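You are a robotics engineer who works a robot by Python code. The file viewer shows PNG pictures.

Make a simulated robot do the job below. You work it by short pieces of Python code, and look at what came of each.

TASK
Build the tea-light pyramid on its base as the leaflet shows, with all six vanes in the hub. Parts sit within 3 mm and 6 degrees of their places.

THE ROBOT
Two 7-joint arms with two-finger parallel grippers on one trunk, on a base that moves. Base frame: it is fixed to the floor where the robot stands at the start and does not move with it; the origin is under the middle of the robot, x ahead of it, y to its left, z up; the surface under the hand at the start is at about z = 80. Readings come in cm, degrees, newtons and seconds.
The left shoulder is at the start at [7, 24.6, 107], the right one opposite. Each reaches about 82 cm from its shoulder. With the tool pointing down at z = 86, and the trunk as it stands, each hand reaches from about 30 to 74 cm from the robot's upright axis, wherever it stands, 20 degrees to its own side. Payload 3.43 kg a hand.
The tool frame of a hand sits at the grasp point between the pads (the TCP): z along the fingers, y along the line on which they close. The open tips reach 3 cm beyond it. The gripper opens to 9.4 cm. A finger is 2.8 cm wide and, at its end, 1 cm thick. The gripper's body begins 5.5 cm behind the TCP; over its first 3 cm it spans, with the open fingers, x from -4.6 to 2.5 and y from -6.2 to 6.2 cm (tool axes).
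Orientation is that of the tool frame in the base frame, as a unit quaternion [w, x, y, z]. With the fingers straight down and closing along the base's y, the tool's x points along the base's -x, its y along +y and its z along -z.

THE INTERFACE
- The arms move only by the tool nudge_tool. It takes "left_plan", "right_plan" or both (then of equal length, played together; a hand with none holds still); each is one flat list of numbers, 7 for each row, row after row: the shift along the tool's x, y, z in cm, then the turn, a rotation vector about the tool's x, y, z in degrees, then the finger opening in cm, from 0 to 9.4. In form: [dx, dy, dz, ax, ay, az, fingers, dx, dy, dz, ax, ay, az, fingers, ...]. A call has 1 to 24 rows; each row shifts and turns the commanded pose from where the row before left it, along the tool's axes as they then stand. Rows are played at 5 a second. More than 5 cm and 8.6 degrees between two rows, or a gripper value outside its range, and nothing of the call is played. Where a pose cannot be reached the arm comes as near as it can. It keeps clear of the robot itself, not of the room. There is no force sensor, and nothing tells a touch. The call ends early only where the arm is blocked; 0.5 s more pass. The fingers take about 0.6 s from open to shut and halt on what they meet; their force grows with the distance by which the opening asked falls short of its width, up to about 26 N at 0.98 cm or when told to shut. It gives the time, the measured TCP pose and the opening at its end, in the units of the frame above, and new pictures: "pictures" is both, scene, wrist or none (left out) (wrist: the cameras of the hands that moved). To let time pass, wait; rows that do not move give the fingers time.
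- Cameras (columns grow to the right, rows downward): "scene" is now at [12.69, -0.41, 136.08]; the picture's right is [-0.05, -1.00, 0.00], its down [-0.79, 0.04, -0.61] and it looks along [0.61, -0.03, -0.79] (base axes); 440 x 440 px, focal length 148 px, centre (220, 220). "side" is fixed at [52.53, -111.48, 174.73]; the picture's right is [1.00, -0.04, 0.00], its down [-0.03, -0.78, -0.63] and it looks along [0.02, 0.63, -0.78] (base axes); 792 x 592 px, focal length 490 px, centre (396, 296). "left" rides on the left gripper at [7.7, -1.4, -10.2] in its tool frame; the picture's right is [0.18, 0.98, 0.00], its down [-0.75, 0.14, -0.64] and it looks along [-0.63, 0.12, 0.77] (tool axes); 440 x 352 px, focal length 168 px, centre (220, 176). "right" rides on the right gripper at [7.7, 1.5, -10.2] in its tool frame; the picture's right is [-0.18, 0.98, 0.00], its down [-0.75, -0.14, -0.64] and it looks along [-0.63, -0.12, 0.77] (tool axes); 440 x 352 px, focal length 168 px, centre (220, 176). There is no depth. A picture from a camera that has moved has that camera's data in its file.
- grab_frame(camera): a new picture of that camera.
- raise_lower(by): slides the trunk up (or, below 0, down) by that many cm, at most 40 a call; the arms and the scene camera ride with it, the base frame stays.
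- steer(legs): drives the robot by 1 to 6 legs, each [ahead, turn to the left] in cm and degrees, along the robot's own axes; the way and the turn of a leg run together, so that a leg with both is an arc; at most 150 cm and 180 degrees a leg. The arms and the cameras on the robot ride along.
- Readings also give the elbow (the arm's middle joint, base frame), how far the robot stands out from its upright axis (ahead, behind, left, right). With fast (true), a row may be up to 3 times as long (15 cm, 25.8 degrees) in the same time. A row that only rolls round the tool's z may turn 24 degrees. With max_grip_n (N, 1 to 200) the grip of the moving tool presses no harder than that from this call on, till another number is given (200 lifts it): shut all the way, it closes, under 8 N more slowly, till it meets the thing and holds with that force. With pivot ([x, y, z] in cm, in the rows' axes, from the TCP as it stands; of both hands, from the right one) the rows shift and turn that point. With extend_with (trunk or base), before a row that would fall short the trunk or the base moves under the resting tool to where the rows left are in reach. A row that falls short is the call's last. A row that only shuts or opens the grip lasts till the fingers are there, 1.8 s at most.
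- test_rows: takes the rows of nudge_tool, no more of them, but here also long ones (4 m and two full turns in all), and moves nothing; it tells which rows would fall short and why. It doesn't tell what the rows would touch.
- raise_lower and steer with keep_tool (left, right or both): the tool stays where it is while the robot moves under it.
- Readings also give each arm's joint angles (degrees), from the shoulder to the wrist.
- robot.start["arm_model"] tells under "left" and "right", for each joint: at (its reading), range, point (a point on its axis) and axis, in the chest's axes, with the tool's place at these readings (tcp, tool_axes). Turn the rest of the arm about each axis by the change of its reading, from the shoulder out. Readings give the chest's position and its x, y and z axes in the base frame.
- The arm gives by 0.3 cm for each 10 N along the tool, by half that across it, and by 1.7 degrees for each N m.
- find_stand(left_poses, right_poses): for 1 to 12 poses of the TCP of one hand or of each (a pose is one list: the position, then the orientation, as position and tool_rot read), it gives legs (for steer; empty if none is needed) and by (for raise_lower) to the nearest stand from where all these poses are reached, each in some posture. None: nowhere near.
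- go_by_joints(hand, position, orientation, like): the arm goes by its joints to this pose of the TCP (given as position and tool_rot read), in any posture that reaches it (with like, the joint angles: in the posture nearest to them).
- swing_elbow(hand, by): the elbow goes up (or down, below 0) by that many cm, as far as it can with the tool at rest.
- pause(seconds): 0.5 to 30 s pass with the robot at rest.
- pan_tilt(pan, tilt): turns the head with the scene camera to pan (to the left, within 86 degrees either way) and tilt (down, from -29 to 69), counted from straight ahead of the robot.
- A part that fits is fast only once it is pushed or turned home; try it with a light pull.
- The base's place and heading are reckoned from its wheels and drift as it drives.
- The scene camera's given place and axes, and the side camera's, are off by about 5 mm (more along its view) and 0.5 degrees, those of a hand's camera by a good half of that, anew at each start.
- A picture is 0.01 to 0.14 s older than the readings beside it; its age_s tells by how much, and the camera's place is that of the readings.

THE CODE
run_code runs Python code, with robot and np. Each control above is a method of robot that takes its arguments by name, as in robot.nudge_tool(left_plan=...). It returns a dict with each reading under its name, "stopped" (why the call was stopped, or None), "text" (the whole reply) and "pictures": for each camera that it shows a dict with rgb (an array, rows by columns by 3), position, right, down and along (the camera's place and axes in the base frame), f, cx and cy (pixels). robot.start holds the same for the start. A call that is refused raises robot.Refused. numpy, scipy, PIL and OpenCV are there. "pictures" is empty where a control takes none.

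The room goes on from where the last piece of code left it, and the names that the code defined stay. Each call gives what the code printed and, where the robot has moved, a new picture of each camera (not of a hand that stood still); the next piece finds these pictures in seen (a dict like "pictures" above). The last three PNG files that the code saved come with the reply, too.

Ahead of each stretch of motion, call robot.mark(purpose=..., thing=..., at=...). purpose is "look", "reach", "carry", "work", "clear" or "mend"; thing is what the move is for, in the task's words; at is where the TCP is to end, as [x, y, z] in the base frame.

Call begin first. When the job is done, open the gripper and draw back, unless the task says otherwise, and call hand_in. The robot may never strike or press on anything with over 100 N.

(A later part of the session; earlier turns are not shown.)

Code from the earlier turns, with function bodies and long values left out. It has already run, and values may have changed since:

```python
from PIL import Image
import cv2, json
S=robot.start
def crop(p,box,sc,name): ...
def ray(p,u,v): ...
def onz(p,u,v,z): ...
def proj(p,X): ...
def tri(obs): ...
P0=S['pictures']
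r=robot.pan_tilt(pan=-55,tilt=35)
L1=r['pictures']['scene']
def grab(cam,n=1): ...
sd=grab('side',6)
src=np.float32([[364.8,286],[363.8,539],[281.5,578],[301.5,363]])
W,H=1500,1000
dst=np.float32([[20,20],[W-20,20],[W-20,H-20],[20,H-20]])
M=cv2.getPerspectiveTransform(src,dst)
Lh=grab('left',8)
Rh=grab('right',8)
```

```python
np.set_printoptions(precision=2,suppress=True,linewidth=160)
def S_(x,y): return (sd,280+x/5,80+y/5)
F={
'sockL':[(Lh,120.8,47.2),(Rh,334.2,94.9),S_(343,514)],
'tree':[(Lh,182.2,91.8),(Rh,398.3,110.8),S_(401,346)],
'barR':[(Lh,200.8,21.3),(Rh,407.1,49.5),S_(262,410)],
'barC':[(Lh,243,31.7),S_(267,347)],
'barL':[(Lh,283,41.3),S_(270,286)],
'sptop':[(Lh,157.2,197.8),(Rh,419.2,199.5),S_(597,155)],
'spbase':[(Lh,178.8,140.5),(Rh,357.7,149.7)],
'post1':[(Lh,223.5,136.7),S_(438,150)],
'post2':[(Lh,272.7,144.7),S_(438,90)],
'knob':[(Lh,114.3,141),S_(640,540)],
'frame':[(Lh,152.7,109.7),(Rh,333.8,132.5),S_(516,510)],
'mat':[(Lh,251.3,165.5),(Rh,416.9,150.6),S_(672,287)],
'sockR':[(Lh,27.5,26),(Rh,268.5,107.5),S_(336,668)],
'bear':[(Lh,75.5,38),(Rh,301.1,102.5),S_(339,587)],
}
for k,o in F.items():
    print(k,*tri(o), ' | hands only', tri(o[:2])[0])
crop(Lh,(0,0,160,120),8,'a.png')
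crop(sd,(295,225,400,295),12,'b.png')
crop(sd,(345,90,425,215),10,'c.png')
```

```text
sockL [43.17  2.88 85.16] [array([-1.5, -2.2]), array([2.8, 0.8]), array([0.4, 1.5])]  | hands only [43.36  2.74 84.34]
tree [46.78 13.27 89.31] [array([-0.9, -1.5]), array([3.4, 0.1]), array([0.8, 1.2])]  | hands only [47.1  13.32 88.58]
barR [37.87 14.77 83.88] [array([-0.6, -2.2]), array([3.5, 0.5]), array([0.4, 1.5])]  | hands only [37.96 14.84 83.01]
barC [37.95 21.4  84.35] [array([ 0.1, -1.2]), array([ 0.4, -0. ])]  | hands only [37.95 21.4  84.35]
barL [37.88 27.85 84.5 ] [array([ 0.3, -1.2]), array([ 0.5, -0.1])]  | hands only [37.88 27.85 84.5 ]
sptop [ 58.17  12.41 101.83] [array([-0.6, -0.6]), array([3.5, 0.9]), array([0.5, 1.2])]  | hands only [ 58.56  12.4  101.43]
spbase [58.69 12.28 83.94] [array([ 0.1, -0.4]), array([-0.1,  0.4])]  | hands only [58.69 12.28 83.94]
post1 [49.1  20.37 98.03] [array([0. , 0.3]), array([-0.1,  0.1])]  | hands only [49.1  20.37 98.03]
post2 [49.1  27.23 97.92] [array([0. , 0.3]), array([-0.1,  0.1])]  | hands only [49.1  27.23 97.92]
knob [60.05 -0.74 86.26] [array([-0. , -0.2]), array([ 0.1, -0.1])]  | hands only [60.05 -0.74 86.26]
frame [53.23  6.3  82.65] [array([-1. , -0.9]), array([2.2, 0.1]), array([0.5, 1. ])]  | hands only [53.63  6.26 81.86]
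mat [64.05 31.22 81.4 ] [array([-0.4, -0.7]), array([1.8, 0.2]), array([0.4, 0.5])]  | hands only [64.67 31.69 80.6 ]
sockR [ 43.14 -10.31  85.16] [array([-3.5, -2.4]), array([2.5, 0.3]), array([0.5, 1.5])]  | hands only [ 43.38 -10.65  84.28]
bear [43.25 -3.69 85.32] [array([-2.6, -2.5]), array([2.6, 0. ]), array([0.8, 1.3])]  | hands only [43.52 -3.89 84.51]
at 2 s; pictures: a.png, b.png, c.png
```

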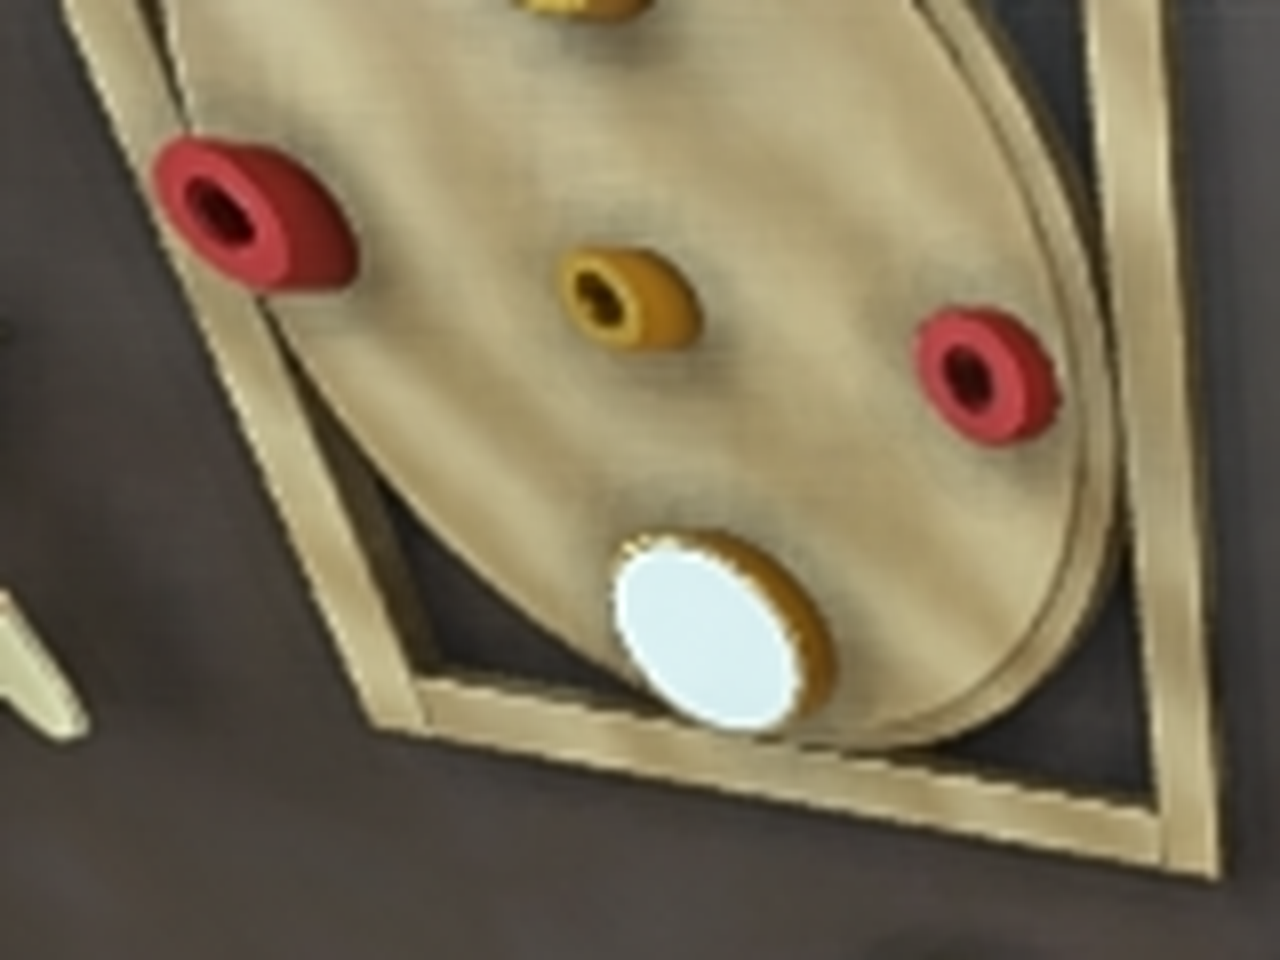

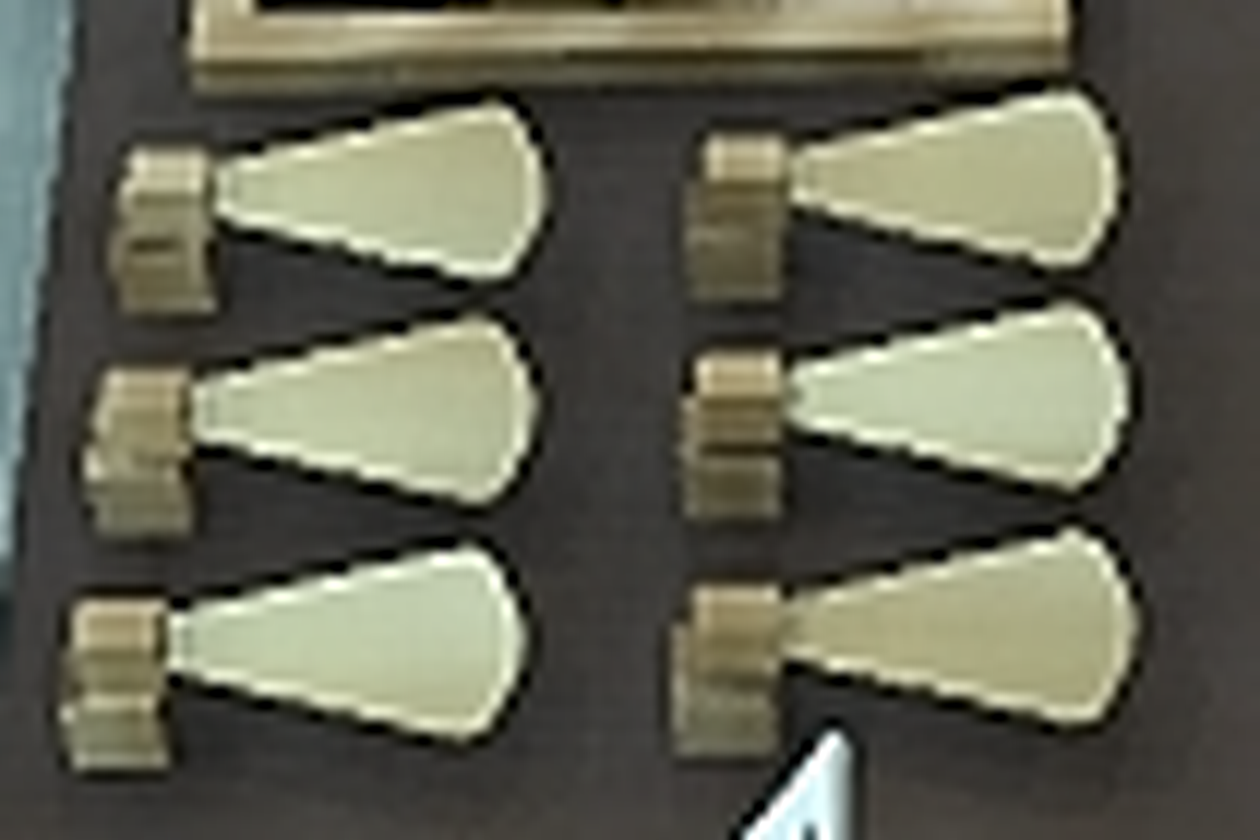

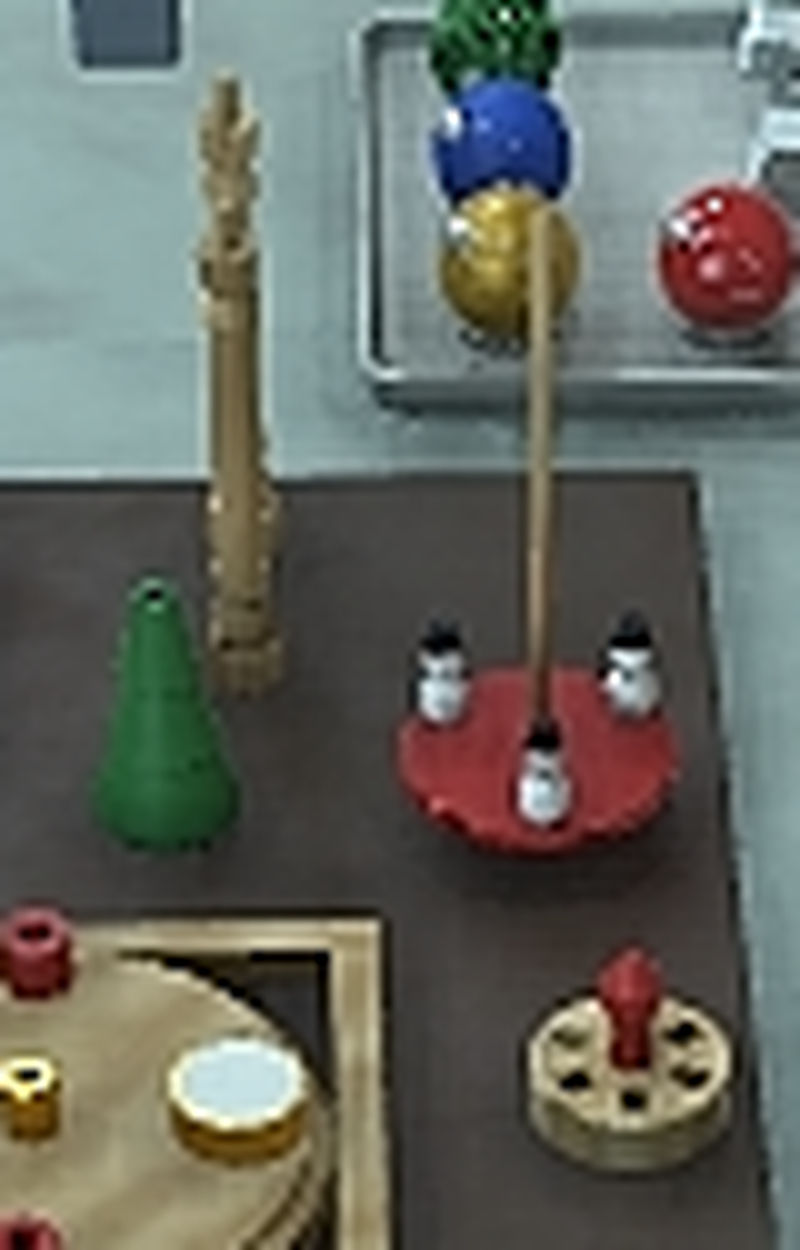

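```python
from PIL import ImageDraw
from scipy.spatial.transform import Rotation as Ro
def q2R(q): return Ro.from_quat([q[1],q[2],q[3],q[0]]).as_matrix()
def view(p,box,sc,name,curves=(),pts=(),grid=0,gain=1.0):
    rgb=p['rgb']
    if gain!=1.0: rgb=np.clip(255*(rgb/255.)**(1/gain),0,255).astype(np.uint8)
    im=Image.fromarray(rgb).crop(box)
    im=im.resize((int(im.width*sc),int(im.height*sc)),Image.BICUBIC)
    d=ImageDraw.Draw(im)
    o=np.array(box[:2])
    if grid:
        for u in range((box[0]//grid+1)*grid,box[2],grid):
            d.line([((u-o[0])*sc,0),((u-o[0])*sc,8)],fill=(255,255,0)); d.text(((u-o[0])*sc+2,8),str(u),fill=(255,255,0))
        for v in range((box[1]//grid+1)*grid,box[3],grid):
            d.line([(0,(v-o[1])*sc),(8,(v-o[1])*sc)],fill=(255,255,0)); d.text((10,(v-o[1])*sc-4),str(v),fill=(255,255,0))
    for c in curves:
        uv=(proj(p,c)-o)*sc
        d.line([tuple(x) for x in uv],fill=(0,255,255),width=1)
    for x in pts:
        uv=(np.asarray(x,float)-o)*sc
        d.ellipse([uv[0]-1.5,uv[1]-1.5,uv[0]+1.5,uv[1]+1.5],fill=(255,0,255))
    if name: im.save(name)
    return im
def toolcam(p,pos,quat):
    R=q2R(quat); q=dict(p)
    q['position']=R.T@(p['position']-np.array(pos))
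    for k in('right','down','along'): q[k]=R.T@p[k]
    return q
for nm,p,h in(('a.png',Lh,'left'),('b.png',Rh,'right')):
    t=toolcam(p,S[h+'_position'],S[h+'_tool_rot'])
    print(t['position'],t['right'],t['down'],t['along'])
    cs=[np.array([[1.4,s*4.7,-2],[1.4,s*4.7,3],[-1.4,s*4.7,3],[-1.4,s*4.7,-2]]) for s in(1,-1)]
    view(t,(70,110,360,280),5,nm,cs,grid=20,gain=1.4)
print(Lh['position'],P0['left']['position'],Rh['position'],P0['right']['position'])
print({k:v for k,v in r.items() if k not in('pictures','text')})
```

```text
[ 7.61 -1.45 -9.95] [ 0.18  0.98 -0.  ] [-0.75  0.14 -0.64] [-0.63  0.12  0.77]
[  7.73   1.35 -10.29] [-0.19  0.98  0.  ] [-0.75 -0.14 -0.64] [-0.63 -0.12  0.77]
[ 39.09  18.   118.27] [ 39.09  18.   118.27] [ 29.46 -18.82 121.88] [ 29.46 -18.82 121.88]
{'stopped': None, 'clock': 1.6, 'left_position': [46.7, 19.45, 108.32], 'left_tool_rot': [0.0, 0.0, 1.0, 0.0], 'left_width': 9.41, 'left_joint angles': [158.3, 30.4, 36.2, 99.8, -7.7, -97.1, 66.1], 'left_elbow': [18.76, 37.94, 129.89], 'right_position': [37.21, -20.13, 111.6], 'right_tool_rot': [0.001, -0.001, 1.0, 0.001], 'right_width': 9.42, 'right_joint angles': [169.6, 44.5, 42.4, 115.1, -3.8, -109.6, 82.4], 'right_elbow': [13.08, -43.47, 128.25], 'trunk travel left (down, up)': [-65.0, 19.0], 'robot x, y, heading': [-0.17, 0.34, -0.2], 'stands out': [52.5, 27.2, 45.6, 51.4], 'chest position': [0.07, 0.04, 107.01], 'chest axes': [[1.0, 0.0, -0.0001], [0.0, 1.0, 0.0], [0.0001, 0.0, 1.0]], 'head pan, tilt': [-55.0, 35.0]}
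at 2 s; pictures: a.png, b.png
```

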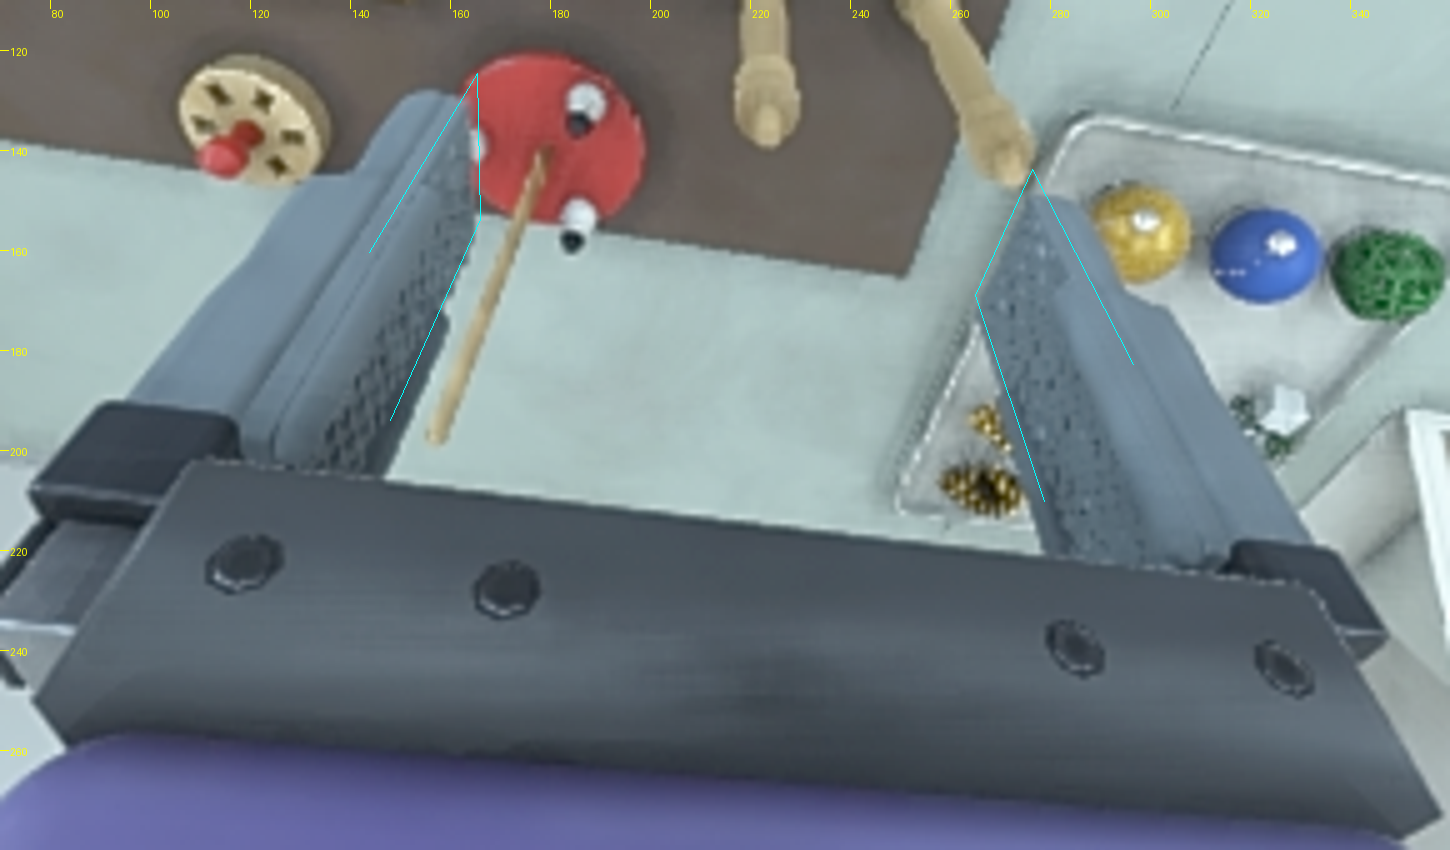

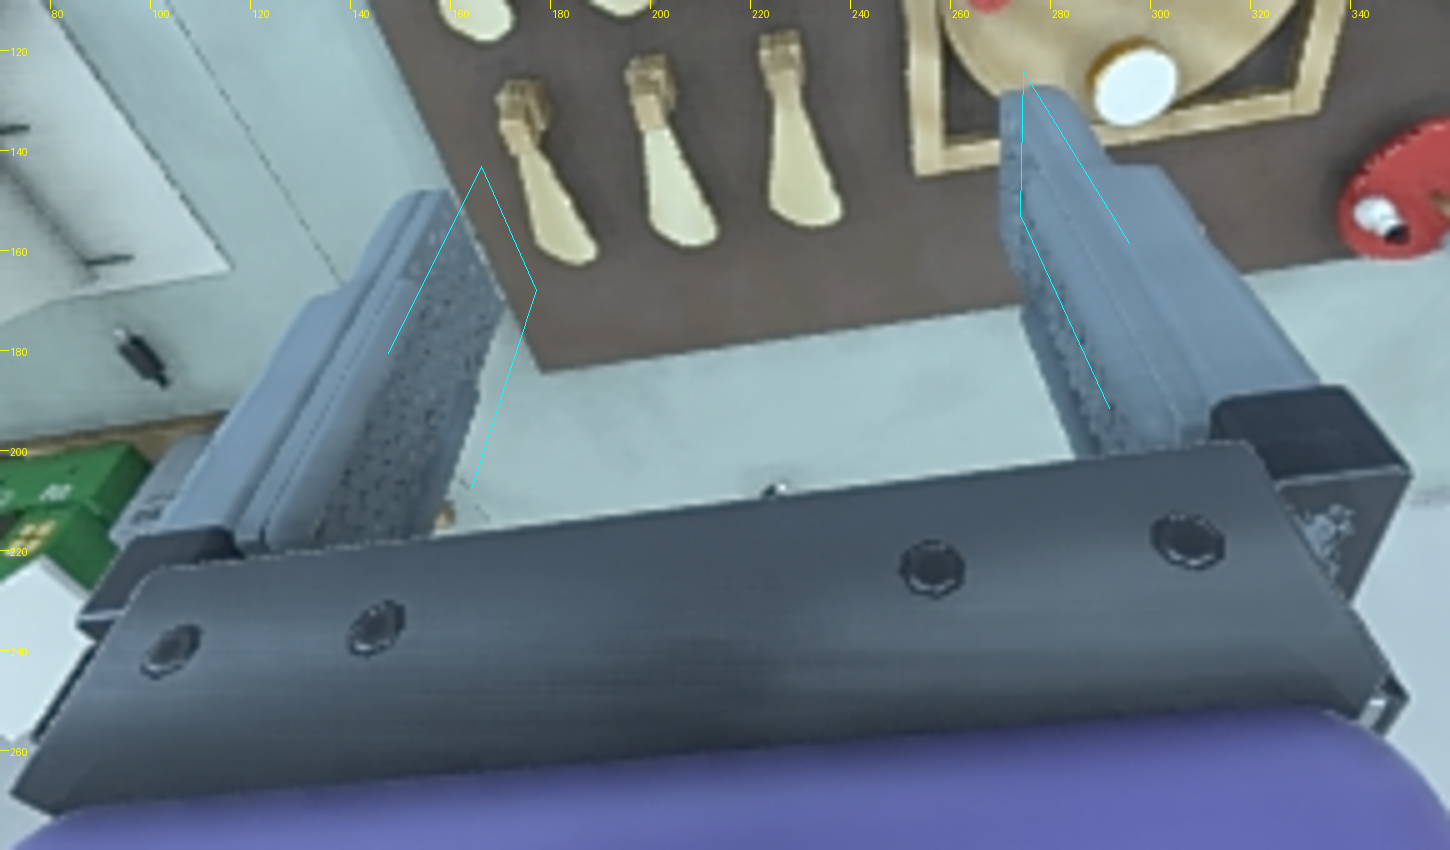

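```python
from scipy.spatial.transform import Slerp
from scipy.interpolate import PchipInterpolator
RD=np.diag([-1.,1,-1])
def RZ(a): return Ro.from_euler('z',a,degrees=True).as_matrix()
def RY(a): return Ro.from_euler('y',a,degrees=True).as_matrix()
def RX(a): return Ro.from_euler('x',a,degrees=True).as_matrix()
def ori(yaw=0,tilt=0): return RZ(yaw)@RY(-tilt)@RD   # tilt>0: fingers lean away from the camera side
C={'left':dict(p=np.array([46.75,19.41,108.22]),R=RD.copy(),g=9.4),
   'right':dict(p=np.array([37.24,-20.22,111.66]),R=RD.copy(),g=9.4)}
LOG=[]; LAST={'r':S}
def seg(a,p=None,R=None,g=None,n=None,v=4.0,ease=True,via=None):
    """list of poses from pose a; via = Bezier control points"""
    p=a['p'] if p is None else np.array(p,float); R=a['R'] if R is None else R; g=a['g'] if g is None else g
    ctrl=[a['p']]+[np.array(x,float) for x in (via or [])]+[p]
    def bez(t):
        c=list(ctrl)
        while len(c)>1: c=[(1-t)*c[i]+t*c[i+1] for i in range(len(c)-1)]
        return c[0]
    ts=np.linspace(0,1,101); pts=np.array([bez(t) for t in ts]); s=np.r_[0,np.cumsum(np.linalg.norm(np.diff(pts,axis=0),axis=1))]
    w=Ro.from_matrix(a['R'].T@R).as_rotvec(); ang=np.degrees(np.linalg.norm(w))
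    k=1.25 if ease else 1.0
    if n is None: n=max(1,int(np.ceil(k*max(s[-1]/v,ang/8.3))))
    out=[]
    for i in range(1,n+1):
        u=i/n
        if ease:
            e=.2; u=(u*u/(2*e) if u<e else (1-e-(1-u)**2/(2*e) if u>1-e else u-e/2))/(1-e)
        t=np.interp(u*s[-1],s,ts) if s[-1]>1e-6 else u
        out.append(dict(p=bez(t),R=a['R']@Ro.from_rotvec(w*u).as_matrix(),g=a['g']+(g-a['g'])*u))
    return out
def chain(h,*segs):
    a=C[h]; out=[]
    for s in segs:
        out+=seg(a,**s); a=out[-1]
    return out
def torows(h,poses):
    a=C[h]; rows=[]
    for b in poses:
        rows+=[float(x) for x in (*(a['R'].T@(b['p']-a['p'])),*np.degrees(Ro.from_matrix(a['R'].T@b['R']).as_rotvec()),min(9.4,max(0,b['g'])))]
        a=b
    return rows
def test(**P):
    print(robot.test_rows(**{h+'_plan':torows(h,p) for h,p in P.items()})['text'])
def play(grip=None,**P):
    n=max(len(p) for p in P.values())
    P={h:p+[p[-1]]*(n-len(p)) for h,p in P.items()}
    for i in range(0,n,24):
        kw={h+'_plan':torows(h,p[i:i+24]) for h,p in P.items()}
        if grip is not None: kw['max_grip_n']=grip
        r=robot.nudge_tool(**kw); LAST['r']=r
        for h,p in P.items(): C[h]=dict(p[i:i+24][-1])
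        if r['stopped']:
            print('STOPPED',r['stopped'],r['text']); break
    for h in P:
        e=np.degrees(Ro.from_matrix(q2R(r[h+'_tool_rot'])@C[h]['R'].T).as_rotvec())
        print(h,'cmd',C[h]['p'],'read-cmd',np.array(r[h+'_position'])-C[h]['p'],'rot err',e,'w',r[h+'_width'],'q',r[h+'_joint angles'],'elbow',r[h+'_elbow'],'chest',r['chest position'],'t',r['clock'])
    return r
PICS={}
def snap(cam,name,n=6):
    p=grab(cam,n); p['cam']=cam; p['name']=name
    if cam in C:
        r=LAST['r']; p['cmd']=dict(C[cam]); p['read']=(np.array(r[cam+'_position']),q2R(r[cam+'_tool_rot'])); p['w']=r[cam+'_width']; p['q']=r[cam+'_joint angles']
    PICS[name]=p; return p
snap('left','L0',8); snap('right','R0',8); snap('side','S0',8)
robot.mark(purpose="look",thing="parts on the board",at=S['left_position'])
r=robot.pan_tilt(pan=0,tilt=55); snap('scene','H0',8)
robot.mark(purpose="reach",thing="spindle",at=[58.5,12.4,99])
P=chain('left',dict(p=[58.5,12.4,106.5],g=3.5,v=3.5))
r=play(left=P); print(r['text'])
p=snap('left','L1',8)
view(p,(0,0,440,260),3.4,'a.png',grid=20)
```

```text
left cmd [ 58.5  12.4 106.5] read-cmd [-0.01 -0.12  0.08] rot err [0.23 0.11 0.  ] w 3.5 q [135.8, 10.0, 40.7, 64.1, -1.8, -102.2, 62.2] elbow [28.8, 27.78, 126.19] chest [0.09, 0.09, 107.09] t 4.8
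clock: 4.8
left_position: [58.49, 12.28, 106.58]
left_tool_rot: [-0.001, 0.0, 1.0, 0.002]
left_width: 3.5
left_joint angles: [135.8, 10.0, 40.7, 64.1, -1.8, -102.2, 62.2]
left_elbow: [28.8, 27.78, 126.19]
right_position: [37.21, -20.13, 111.6]
right_tool_rot: [0.001, -0.001, 1.0, 0.0]
right_width: 9.42
right_joint angles: [169.5, 44.6, 42.4, 115.2, -4.0, -109.4, 82.4]
right_elbow: [13.3, -43.76, 128.41]
left joints allow a turn about the tool's z of: [290.0, -130.0]
trunk travel left (down, up): [-65.0, 19.0]
robot x, y, heading: [-0.17, 0.34, -0.2]
stands out: [64.4, 27.2, 35.5, 51.4]
chest position: [0.09, 0.09, 107.09]
chest axes: [[1.0, 0.0, 0.0], [0.0, 1.0, 0.0], [0.0, 0.0, 1.0]]
head pan, tilt: [0.0, 54.9]
at 5 s; pictures: scene, left, side, a.png
```

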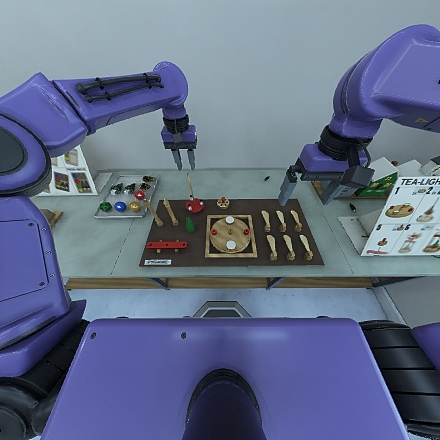

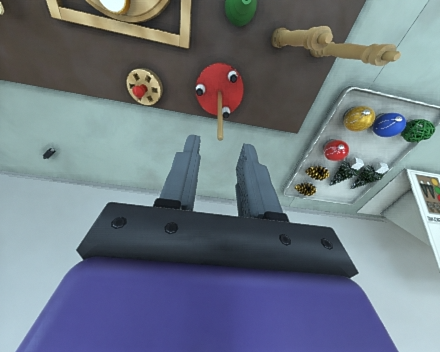

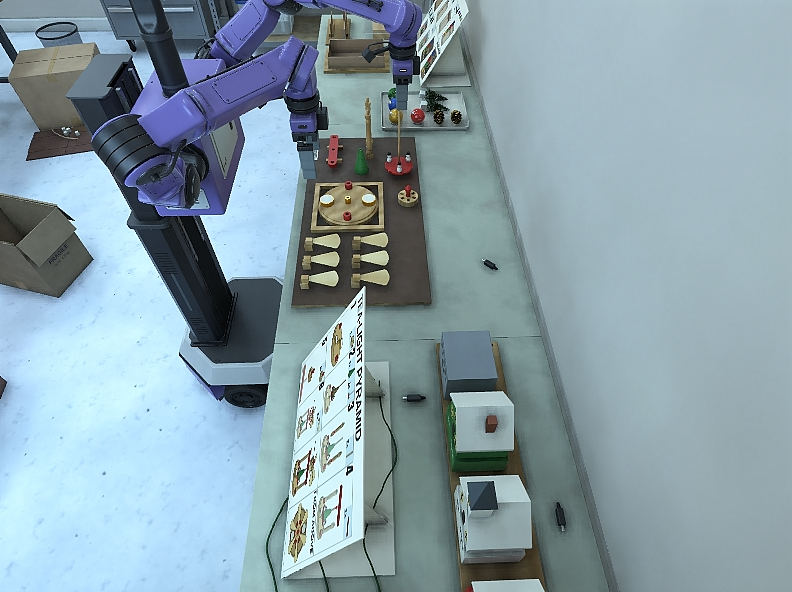

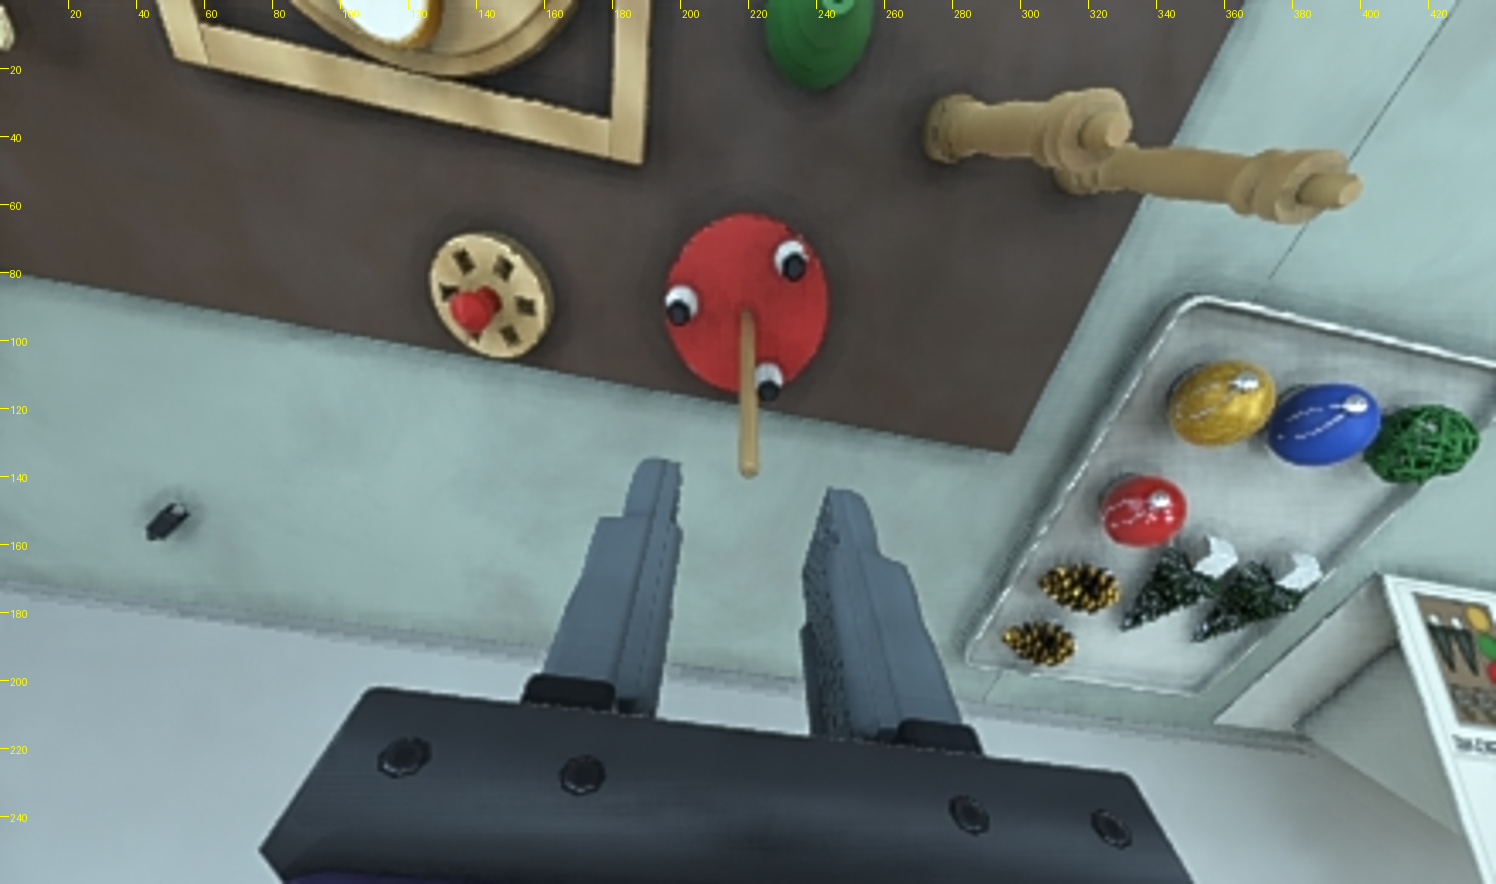

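```python
from scipy.ndimage import map_coordinates
X={}; PRI={}; OBS={}
def par(n,v,s,mean=None):
    X[n]=np.array(v,float); PRI[n]=(np.array(v if mean is None else mean,float),np.ones(len(X[n]))*np.array(s,float))
def ex(w): return cv2.Rodrigues(np.radians(np.asarray(w,float)))[0]
def lg(R): return np.degrees(cv2.Rodrigues(R)[0].ravel())
def axes(p): return np.stack([p['right'],p['down'],p['along']],1)
def orth(A): u,_,v=np.linalg.svd(A); return u@v
MT={'left':np.array([7.7,-1.4,-10.2]),'right':np.array([7.7,1.5,-10.2])}
Al=RD.T@axes(PICS['L0']); Al1=RD.T@axes(PICS['L1']); Ar=RD.T@axes(PICS['R0'])
print(Al.T,Al1.T,Ar.T,sep='\n')
MR={'left':orth(Al+Al1),'right':orth(Ar)}
for h in MT:
    par('m_'+h,np.zeros(6),[.3,.3,.3,.35,.35,.35]); par('o_'+h,np.zeros(6),[.15,.15,.15,.15,.15,.15])
par('m_side',np.zeros(6),[.5,.5,1,.5,.5,.5]); par('m_scene',np.zeros(6),[.5,.5,1,.5,.5,.5])
def tool(p,Z):
    d=Z['d_'+p['name']]+Z['o_'+p['cam']]
    return p['cmd']['p']+d[:3], ex(d[3:])@p['cmd']['R']
def cam(p,Z,intool=False):
    c=p['cam']; m=Z['m_'+c]
    if c in MT:
        t=MT[c]+m[:3]; A=ex(m[3:])@MR[c]
        if not intool:
            tp,R=tool(p,Z); t=tp+R@t; A=R@A
    else:
        if c=='scene': m=m+Z['d_'+p['name']]
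        A0=p['A0']; t=p['position']+A0@m[:3]; A=A0@ex(m[3:])
    return dict(position=t,right=A[:,0],down=A[:,1],along=A[:,2],f=p['f'],cx=p['cx'],cy=p['cy'],rgb=p['rgb'])
def addpic(name):
    p=PICS[name]; p['A0']=orth(axes(p))
    if p['cam'] in MT:
        par('d_'+name,np.zeros(6),[.05,.05,.05,.1,.1,.1])
        def f(Z,p=p):
            tp,R=tool(p,Z)
            return np.r_[(tp-p['read'][0])/.1,lg(R@p['read'][1].T)/.15,(tp+R@MT[p['cam']]-p['position'])/.12]
        OBS[(name,'read')]=f
    elif p['cam']=='scene': par('d_'+name,np.zeros(6),[.1,.1,.1,.15,.15,.15])
class Tr(dict):
    def __getitem__(s,k): s.used.add(k); return X[k]
COV={}
def solve(it=4,only=None,quiet=False,c=1.5):
    deps={}
    for k,f in OBS.items():
        t=Tr(); t.used=set(); f(t); deps[k]=[n for n in t.used if only is None or n in only]
    names=[n for n in X if only is None or n in only]; idx={}; o=0
    for n in names: idx[n]=np.arange(o,o+len(X[n])); o+=len(X[n])
    for _ in range(it):
        H=np.zeros((o,o)); g=np.zeros(o)
        for n in names:
            m,s=PRI[n]; H[idx[n],idx[n]]+=1/s**2; g[idx[n]]+=(X[n]-m)/s**2
        for k,f in OBS.items():
            if not deps[k]: continue
            r0=f(X); J=[]
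            for n in deps[k]:
                for i in range(len(X[n])):
                    X[n][i]+=1e-4; J.append((f(X)-r0)/1e-4); X[n][i]-=1e-4
            J=np.array(J).T; ii=np.concatenate([idx[n] for n in deps[k]])
            sc=getattr(f,'sc',1.0)
            w=1/(1+(r0/(c*sc))**2) if hasattr(f,'sc') else np.minimum(1,2.5/np.maximum(abs(r0),1e-9))
            H[np.ix_(ii,ii)]+=J.T@(J*w[:,None]); g[ii]+=J.T@(w*r0)
        d=np.linalg.solve(H,-g)
        for n in names: X[n]+=d[idx[n]]
    Hi=np.linalg.inv(H)
    for n in names: COV[n]=np.sqrt(np.diag(Hi)[idx[n]])
def show(*ns):
    for n in ns: print(n,X[n],'+-',COV.get(n))
def ptobs(pic,name,fn,uv,s=.5,intool=False):
    p=PICS[pic]
    OBS[(pic,name)]=lambda Z: (proj(cam(p,Z,intool),fn(Z))-np.array(uv,float)).ravel()/s
def point(name,obs,s=.5):
    if name not in X: par(name,tri([(cam(PICS[a],X),u,v) for a,u,v in obs])[0],5)
    for a,u,v in obs: ptobs(a,name,lambda Z:Z[name][:3],(u,v),s)
for n in('L0','R0','S0','H0','L1'): addpic(n)
nm={id(Lh):'L0',id(Rh):'R0',id(sd):'S0'}
for k,o in F.items():
    if k in('post1','post2'): continue
    ob=[(nm[id(p)],u,v) for p,u,v in o]
    if k=='bear': ob[0]=('L0',74.8,37.0)
    if k=='sockR': ob[0]=('L0',27.4,26.4)
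    point('p_'+k,ob,.6)
point('p_frame',[('L1',189,48.3)]); point('p_mat',[('L1',297.8,133.2)]); point('p_sptop',[('L1',220.2,137.5)]); point('p_spbase',[('L1',219.6,91)]); point('p_knob',[('L1',138.5,92)])
point('p_frame2',[('L0',46.2,90.6),('L1',51,16.8),('R0',253.2,145.4),('S0',384.2,229.8)])
# screws on the gripper body, symmetric about tool y=0
par('screw',[2.5,-6.5,2.2,3.9],[.05,1,1,1])
def screws(Z):
    x,z,a,b=Z['screw']; return np.array([[x,-b,z],[x,-a,z],[x,a,z],[x,b,z]])
ptobs('L0','screws',screws,[(118.8,222.5),(171.2,227.7),(284.8,239.5),(326.8,243.6)],.3,True)
ptobs('R0','screws',screws,[(104.0,239.8),(145.2,235.4),(256.4,223.6),(307.4,218.0)],.3,True)
solve(8); show(*X)
for k,f in OBS.items():
    r_=f(X)
    if abs(r_).max()>1.3: print(k,r_)
```

```text
[[ 0.18  0.98 -0.  ]
 [-0.75  0.14 -0.64]
 [-0.63  0.12  0.77]]
[[ 0.18  0.98 -0.  ]
 [-0.75  0.14 -0.64]
 [-0.63  0.12  0.77]]
[[-0.18  0.98 -0.  ]
 [-0.75 -0.14 -0.64]
 [-0.63 -0.12  0.77]]
m_left [0.12 0.03 0.07 0.09 0.   0.12] +- [0.18 0.05 0.2  0.12 0.24 0.15]
o_left [-0.02 -0.03  0.01  0.05  0.02  0.01] +- [0.06 0.06 0.06 0.09 0.1  0.09]
m_right [ 0.01  0.26 -0.07 -0.05  0.   -0.02] +- [0.17 0.07 0.2  0.11 0.22 0.14]
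o_right [-0.03  0.03 -0.01  0.08 -0.05  0.02] +- [0.08 0.08 0.08 0.11 0.11 0.11]
m_side [ 0.01  0.17 -0.13 -0.06  0.15 -0.35] +- [0.42 0.43 0.68 0.19 0.21 0.27]
m_scene [0. 0. 0. 0. 0. 0.] +- [0.5 0.5 1.  0.5 0.5 0.5]
d_L0 [-0.01  0.    0.   -0.05  0.01 -0.01] +- [0.04 0.04 0.04 0.08 0.08 0.08]
d_R0 [-0.    0.   -0.    0.03 -0.02  0.01] +- [0.05 0.05 0.05 0.09 0.09 0.09]
d_H0 [0. 0. 0. 0. 0. 0.] +- [0.1  0.1  0.1  0.15 0.15 0.15]
d_L1 [ 0.01 -0.01  0.    0.07  0.    0.01] +- [0.04 0.04 0.04 0.08 0.08 0.08]
p_sockL [43.15  2.96 85.05] +- [0.23 0.1  0.28]
p_tree [46.78 13.35 89.21] +- [0.23 0.11 0.28]
p_barR [37.83 14.87 83.75] +- [0.22 0.12 0.3 ]
p_barC [37.84 21.47 83.76] +- [0.23 0.15 0.39]
p_barL [37.79 28.07 83.82] +- [0.23 0.21 0.44]
p_sptop [ 58.11  12.41 101.82] +- [0.22 0.08 0.25]
p_spbase [58.06 12.31 84.71] +- [0.25 0.12 0.33]
p_knob [60.26 -1.01 86.02] +- [0.25 0.13 0.3 ]
p_frame [53.2   6.4  82.56] +- [0.24 0.11 0.3 ]
p_mat [64.09 31.4  81.36] +- [0.3  0.26 0.39]
p_sockR [ 43.15 -10.24  85.01] +- [0.23 0.12 0.27]
p_bear [43.18 -3.64 85.23] +- [0.23 0.11 0.27]
p_frame2 [ 53.22 -13.84  82.45] +- [0.25 0.13 0.27]
screw [ 2.5  -6.82  2.09  3.81] +- [0.05 0.23 0.07 0.13]
('L0', 'read') [ 0.14 -0.69 -0.89  0.03  0.19 -0.01 -0.59 -0.16  1.37]
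('L0', 'p_knob') [0.16 1.39]
at 5 s; pictures: none, as the robot has not moved
```

```python
EDG={}
def edges(pic,name,fn,ts,rng=2.0,thr=8,col=None,intool=False,s=.25,neff=12):
    """fn(Z,t,campos)->Nx3.  Snap to image edges; col = colour weights with sign for the step along +normal"""
    p=PICS[pic]; c=cam(p,X,intool); ts=np.asarray(ts,float)
    if len(ts)==0: return
    uv=proj(c,fn(X,ts,c['position'])); tg=proj(c,fn(X,ts+1e-3,c['position']))-uv
    tg/=np.linalg.norm(tg,axis=1)[:,None]; nr=np.stack([tg[:,1],-tg[:,0]],1)
    hh,ww=p['rgb'].shape[:2]
    ok=(uv[:,0]>3)&(uv[:,0]<ww-3)&(uv[:,1]>3)&(uv[:,1]<hh-3)
    off=np.arange(-rng-1,rng+1.01,.125)
    prof=0
    for a in(-.5,0,.5):
        q=uv[:,None,:]+off[None,:,None]*nr[:,None,:]+a*tg[:,None,:]
        prof=prof+np.stack([map_coordinates(p['f32'][...,k],[q[...,1]-.5,q[...,0]-.5],order=1,mode='nearest') for k in range(3)],-1)/3
    gr=(prof[:,10:]-prof[:,:-10])/1.25; oo=off[5:-5]
    if col is None: m=np.linalg.norm(gr,axis=2)/np.sqrt(3)
    else: m=np.abs(gr@np.array(col,float))
    mw=m*np.exp(-oo**2/(2*(rng*.9)**2))
    j=mw.argmax(1); e=np.zeros(len(ts))
    for i in range(len(ts)):
        k=j[i]
        while 0<k<len(oo)-1 and max(m[i,k-1],m[i,k+1])>m[i,k]: k+=1 if m[i,k+1]>m[i,k-1] else -1
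        if k<2 or k>len(oo)-3 or m[i,k]<thr: ok[i]=False; continue
        sl=slice(max(0,k-6),k+7); w=np.maximum(m[i,sl]-.65*m[i,k],0); e[i]=(w*oo[sl]).sum()/w.sum()
    ts=ts[ok]; nr=nr[ok]; pt=uv[ok]+e[ok,None]*nr
    if len(ts)<2: OBS.pop((pic,name),None); EDG.pop((pic,name),None); return
    sc=1/np.sqrt(max(1,len(ts)/neff))
    def f(Z):
        c=cam(p,Z,intool); return ((proj(c,fn(Z,ts,c['position']))-pt)*nr).sum(1)/s*sc
    f.sc=sc; f.s=s
    OBS[(pic,name)]=f; EDG[(pic,name)]=(fn,ts,pt,intool)
def circ(get):
    def fn(Z,t,cp):
        x,y,z,r=get(Z); return np.stack([x+r*np.cos(t),y+r*np.sin(t),z+0*t],1)
    return fn
def arc(pic,name,get,side='all',half=80,skip=(),**k):
    c=cam(PICS[pic],X,k.get('intool',False)); x,y,z,r=get(X); a0=np.arctan2(y-c['position'][1],x-c['position'][0])
    if (np.array([x,y,z])-c['position'])@c['along']<r+1: return
    n=int(np.clip(2*np.pi*r*c['f']/np.linalg.norm(np.array([x,y,z])-c['position'])/1.2,12,120))
    t=np.linspace(0,2*np.pi,n,endpoint=False); da=np.degrees(np.abs((t-a0+np.pi)%(2*np.pi)-np.pi))
    t=t[da<half] if side=='far' else t[da>180-half] if side=='near' else t
    fn=circ(get); t=unmasked(pic,fn,t,skip,k.get('intool',False))
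    edges(pic,name,fn,t,**k)
MASK={}
def unmasked(pic,fn,t,skip=(),intool=False):
    if len(t)==0: return t
    c=cam(PICS[pic],X,intool); P3=fn(X,t,c['position']); uv=proj(c,P3); ok=(P3-c['position'])@c['along']>1
    for poly in list(skip)+([] if intool else MASK.get(pic,[])):
        pl=np.float32(poly); ok&=np.array([cv2.pointPolygonTest(pl,(float(a),float(b)),True)<-1.5 for a,b in uv])
    return t[ok]
def line(pic,name,get,t0=.05,t1=.95,n=30,skip=(),**k):
    def fn(Z,t,cp):
        a,b=get(Z); return a+(b-a)*t[:,None]
    edges(pic,name,fn,unmasked(pic,fn,np.linspace(t0,t1,n),skip,k.get('intool',False)),**k)
def rod(pic,name,get,t0=.05,t1=.95,n=24,skip=(),**k):
    for sg in(1,-1):
        def fn(Z,t,cp,sg=sg):
            a,b,r=get(Z); u=(b-a)/np.linalg.norm(b-a); v=cp-a; v=v-u*(v@u); d=np.linalg.norm(v); v=v/d
            return a+(b-a)*t[:,None]+r*(sg*np.cross(u,v)*np.sqrt(1-(r/d)**2)+v*r/d)
        edges(pic,name+str(sg),fn,unmasked(pic,fn,np.linspace(t0,t1,n),skip,k.get('intool',False)),**k)
def ovl(pic,box,sc,name,extra=(),gain=1.2,grid=10):
    p=PICS[pic]; c=cam(p,X); im=view(c,box,sc,None,extra,grid=grid,gain=gain); d=ImageDraw.Draw(im); o=np.array(box[:2])
    for (pn,n),(fn,ts,pt,it) in EDG.items():
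        if pn!=pic: continue
        c2=cam(p,X,it)
        for a in (pt-o)*sc: d.ellipse([a[0]-1.5,a[1]-1.5,a[0]+1.5,a[1]+1.5],fill=(255,0,255))
        for a in (proj(c2,fn(X,ts,c2['position']))-o)*sc: d.ellipse([a[0]-1,a[1]-1,a[0]+1,a[1]+1],fill=(0,255,255))
    if name: im.save(name)
    return im
def rms(pic=None):
    print({(k[1] if pic else k):round(float(np.median(abs(f(X)))*f.s/f.sc),2) for k,f in OBS.items() if hasattr(f,'sc') and pic in(None,k[0])})
def ring(x,y,z,r):
    t=np.linspace(0,2*np.pi,60); return np.stack([x+r*np.cos(t),y+r*np.sin(t),z+0*t],1)
# base model
par('base',[43.16,-3.64,0],[1,1,3]); par('bz',[85.03,85.23,84.6,83.3,82.5,81.3],.7)   # socket top, bearing top, candle top, base top, frame top, board
par('br',[6.6,1.25,.52,.85,.38,5.6,1.85,8.1],.5)  # socket dist, r, hole r, bearing r, hole r, candle dist, r, base top r
def bpt(Z,dx,dy):
    x,y,a=Z['base']; a=np.radians(a); return x+dx*np.cos(a)-dy*np.sin(a), y+dx*np.sin(a)+dy*np.cos(a)
G={}
for s,n in((1,'L'),(-1,'R')):
    G['sock'+n]=lambda Z,s=s:(*bpt(Z,0,s*Z['br'][0]),Z['bz'][0],Z['br'][1])
    G['hole'+n]=lambda Z,s=s:(*bpt(Z,0,s*Z['br'][0]),Z['bz'][0],Z['br'][2])
    G['sockb'+n]=lambda Z,s=s:(*bpt(Z,0,s*Z['br'][0]),Z['bz'][3],Z['br'][1])
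    G['cand'+n]=lambda Z,s=s:(*bpt(Z,s*Z['br'][5],0),Z['bz'][2],Z['br'][6])
G['bear']=lambda Z:(*bpt(Z,0,0),Z['bz'][1],Z['br'][3]); G['bhole']=lambda Z:(*bpt(Z,0,0),Z['bz'][1],Z['br'][4]); G['bearb']=lambda Z:(*bpt(Z,0,0),Z['bz'][3],Z['br'][3])
G['btop']=lambda Z:(*bpt(Z,0,0),Z['bz'][3],Z['br'][7])
par('frame',[43.1,-3.72,0,10.1,8.7],[1,1,2,.5,.5])
def fr(Z,sx,sy,k=3):
    x,y,a=Z['frame'][:3]; h=Z['frame'][k]; return np.array([x,y,Z['bz'][4]])+RZ(a)@[sx*h,sy*h,0]
ex_=lambda:[ring(*g(X)) for g in G.values()]+[np.array([fr(X,*s,k) for s in((1,1),(1,-1),(-1,-1),(-1,1),(1,1))]) for k in(3,4)]
ovl('L0',(0,0,170,120),8,'a.png',ex_()); ovl('R0',(240,20,370,155),9,'b.png',ex_()); ovl('S0',(305,175,390,237),14,'c.png',ex_())
```

```text
at 5 s; pictures: a.png, b.png, c.png
```

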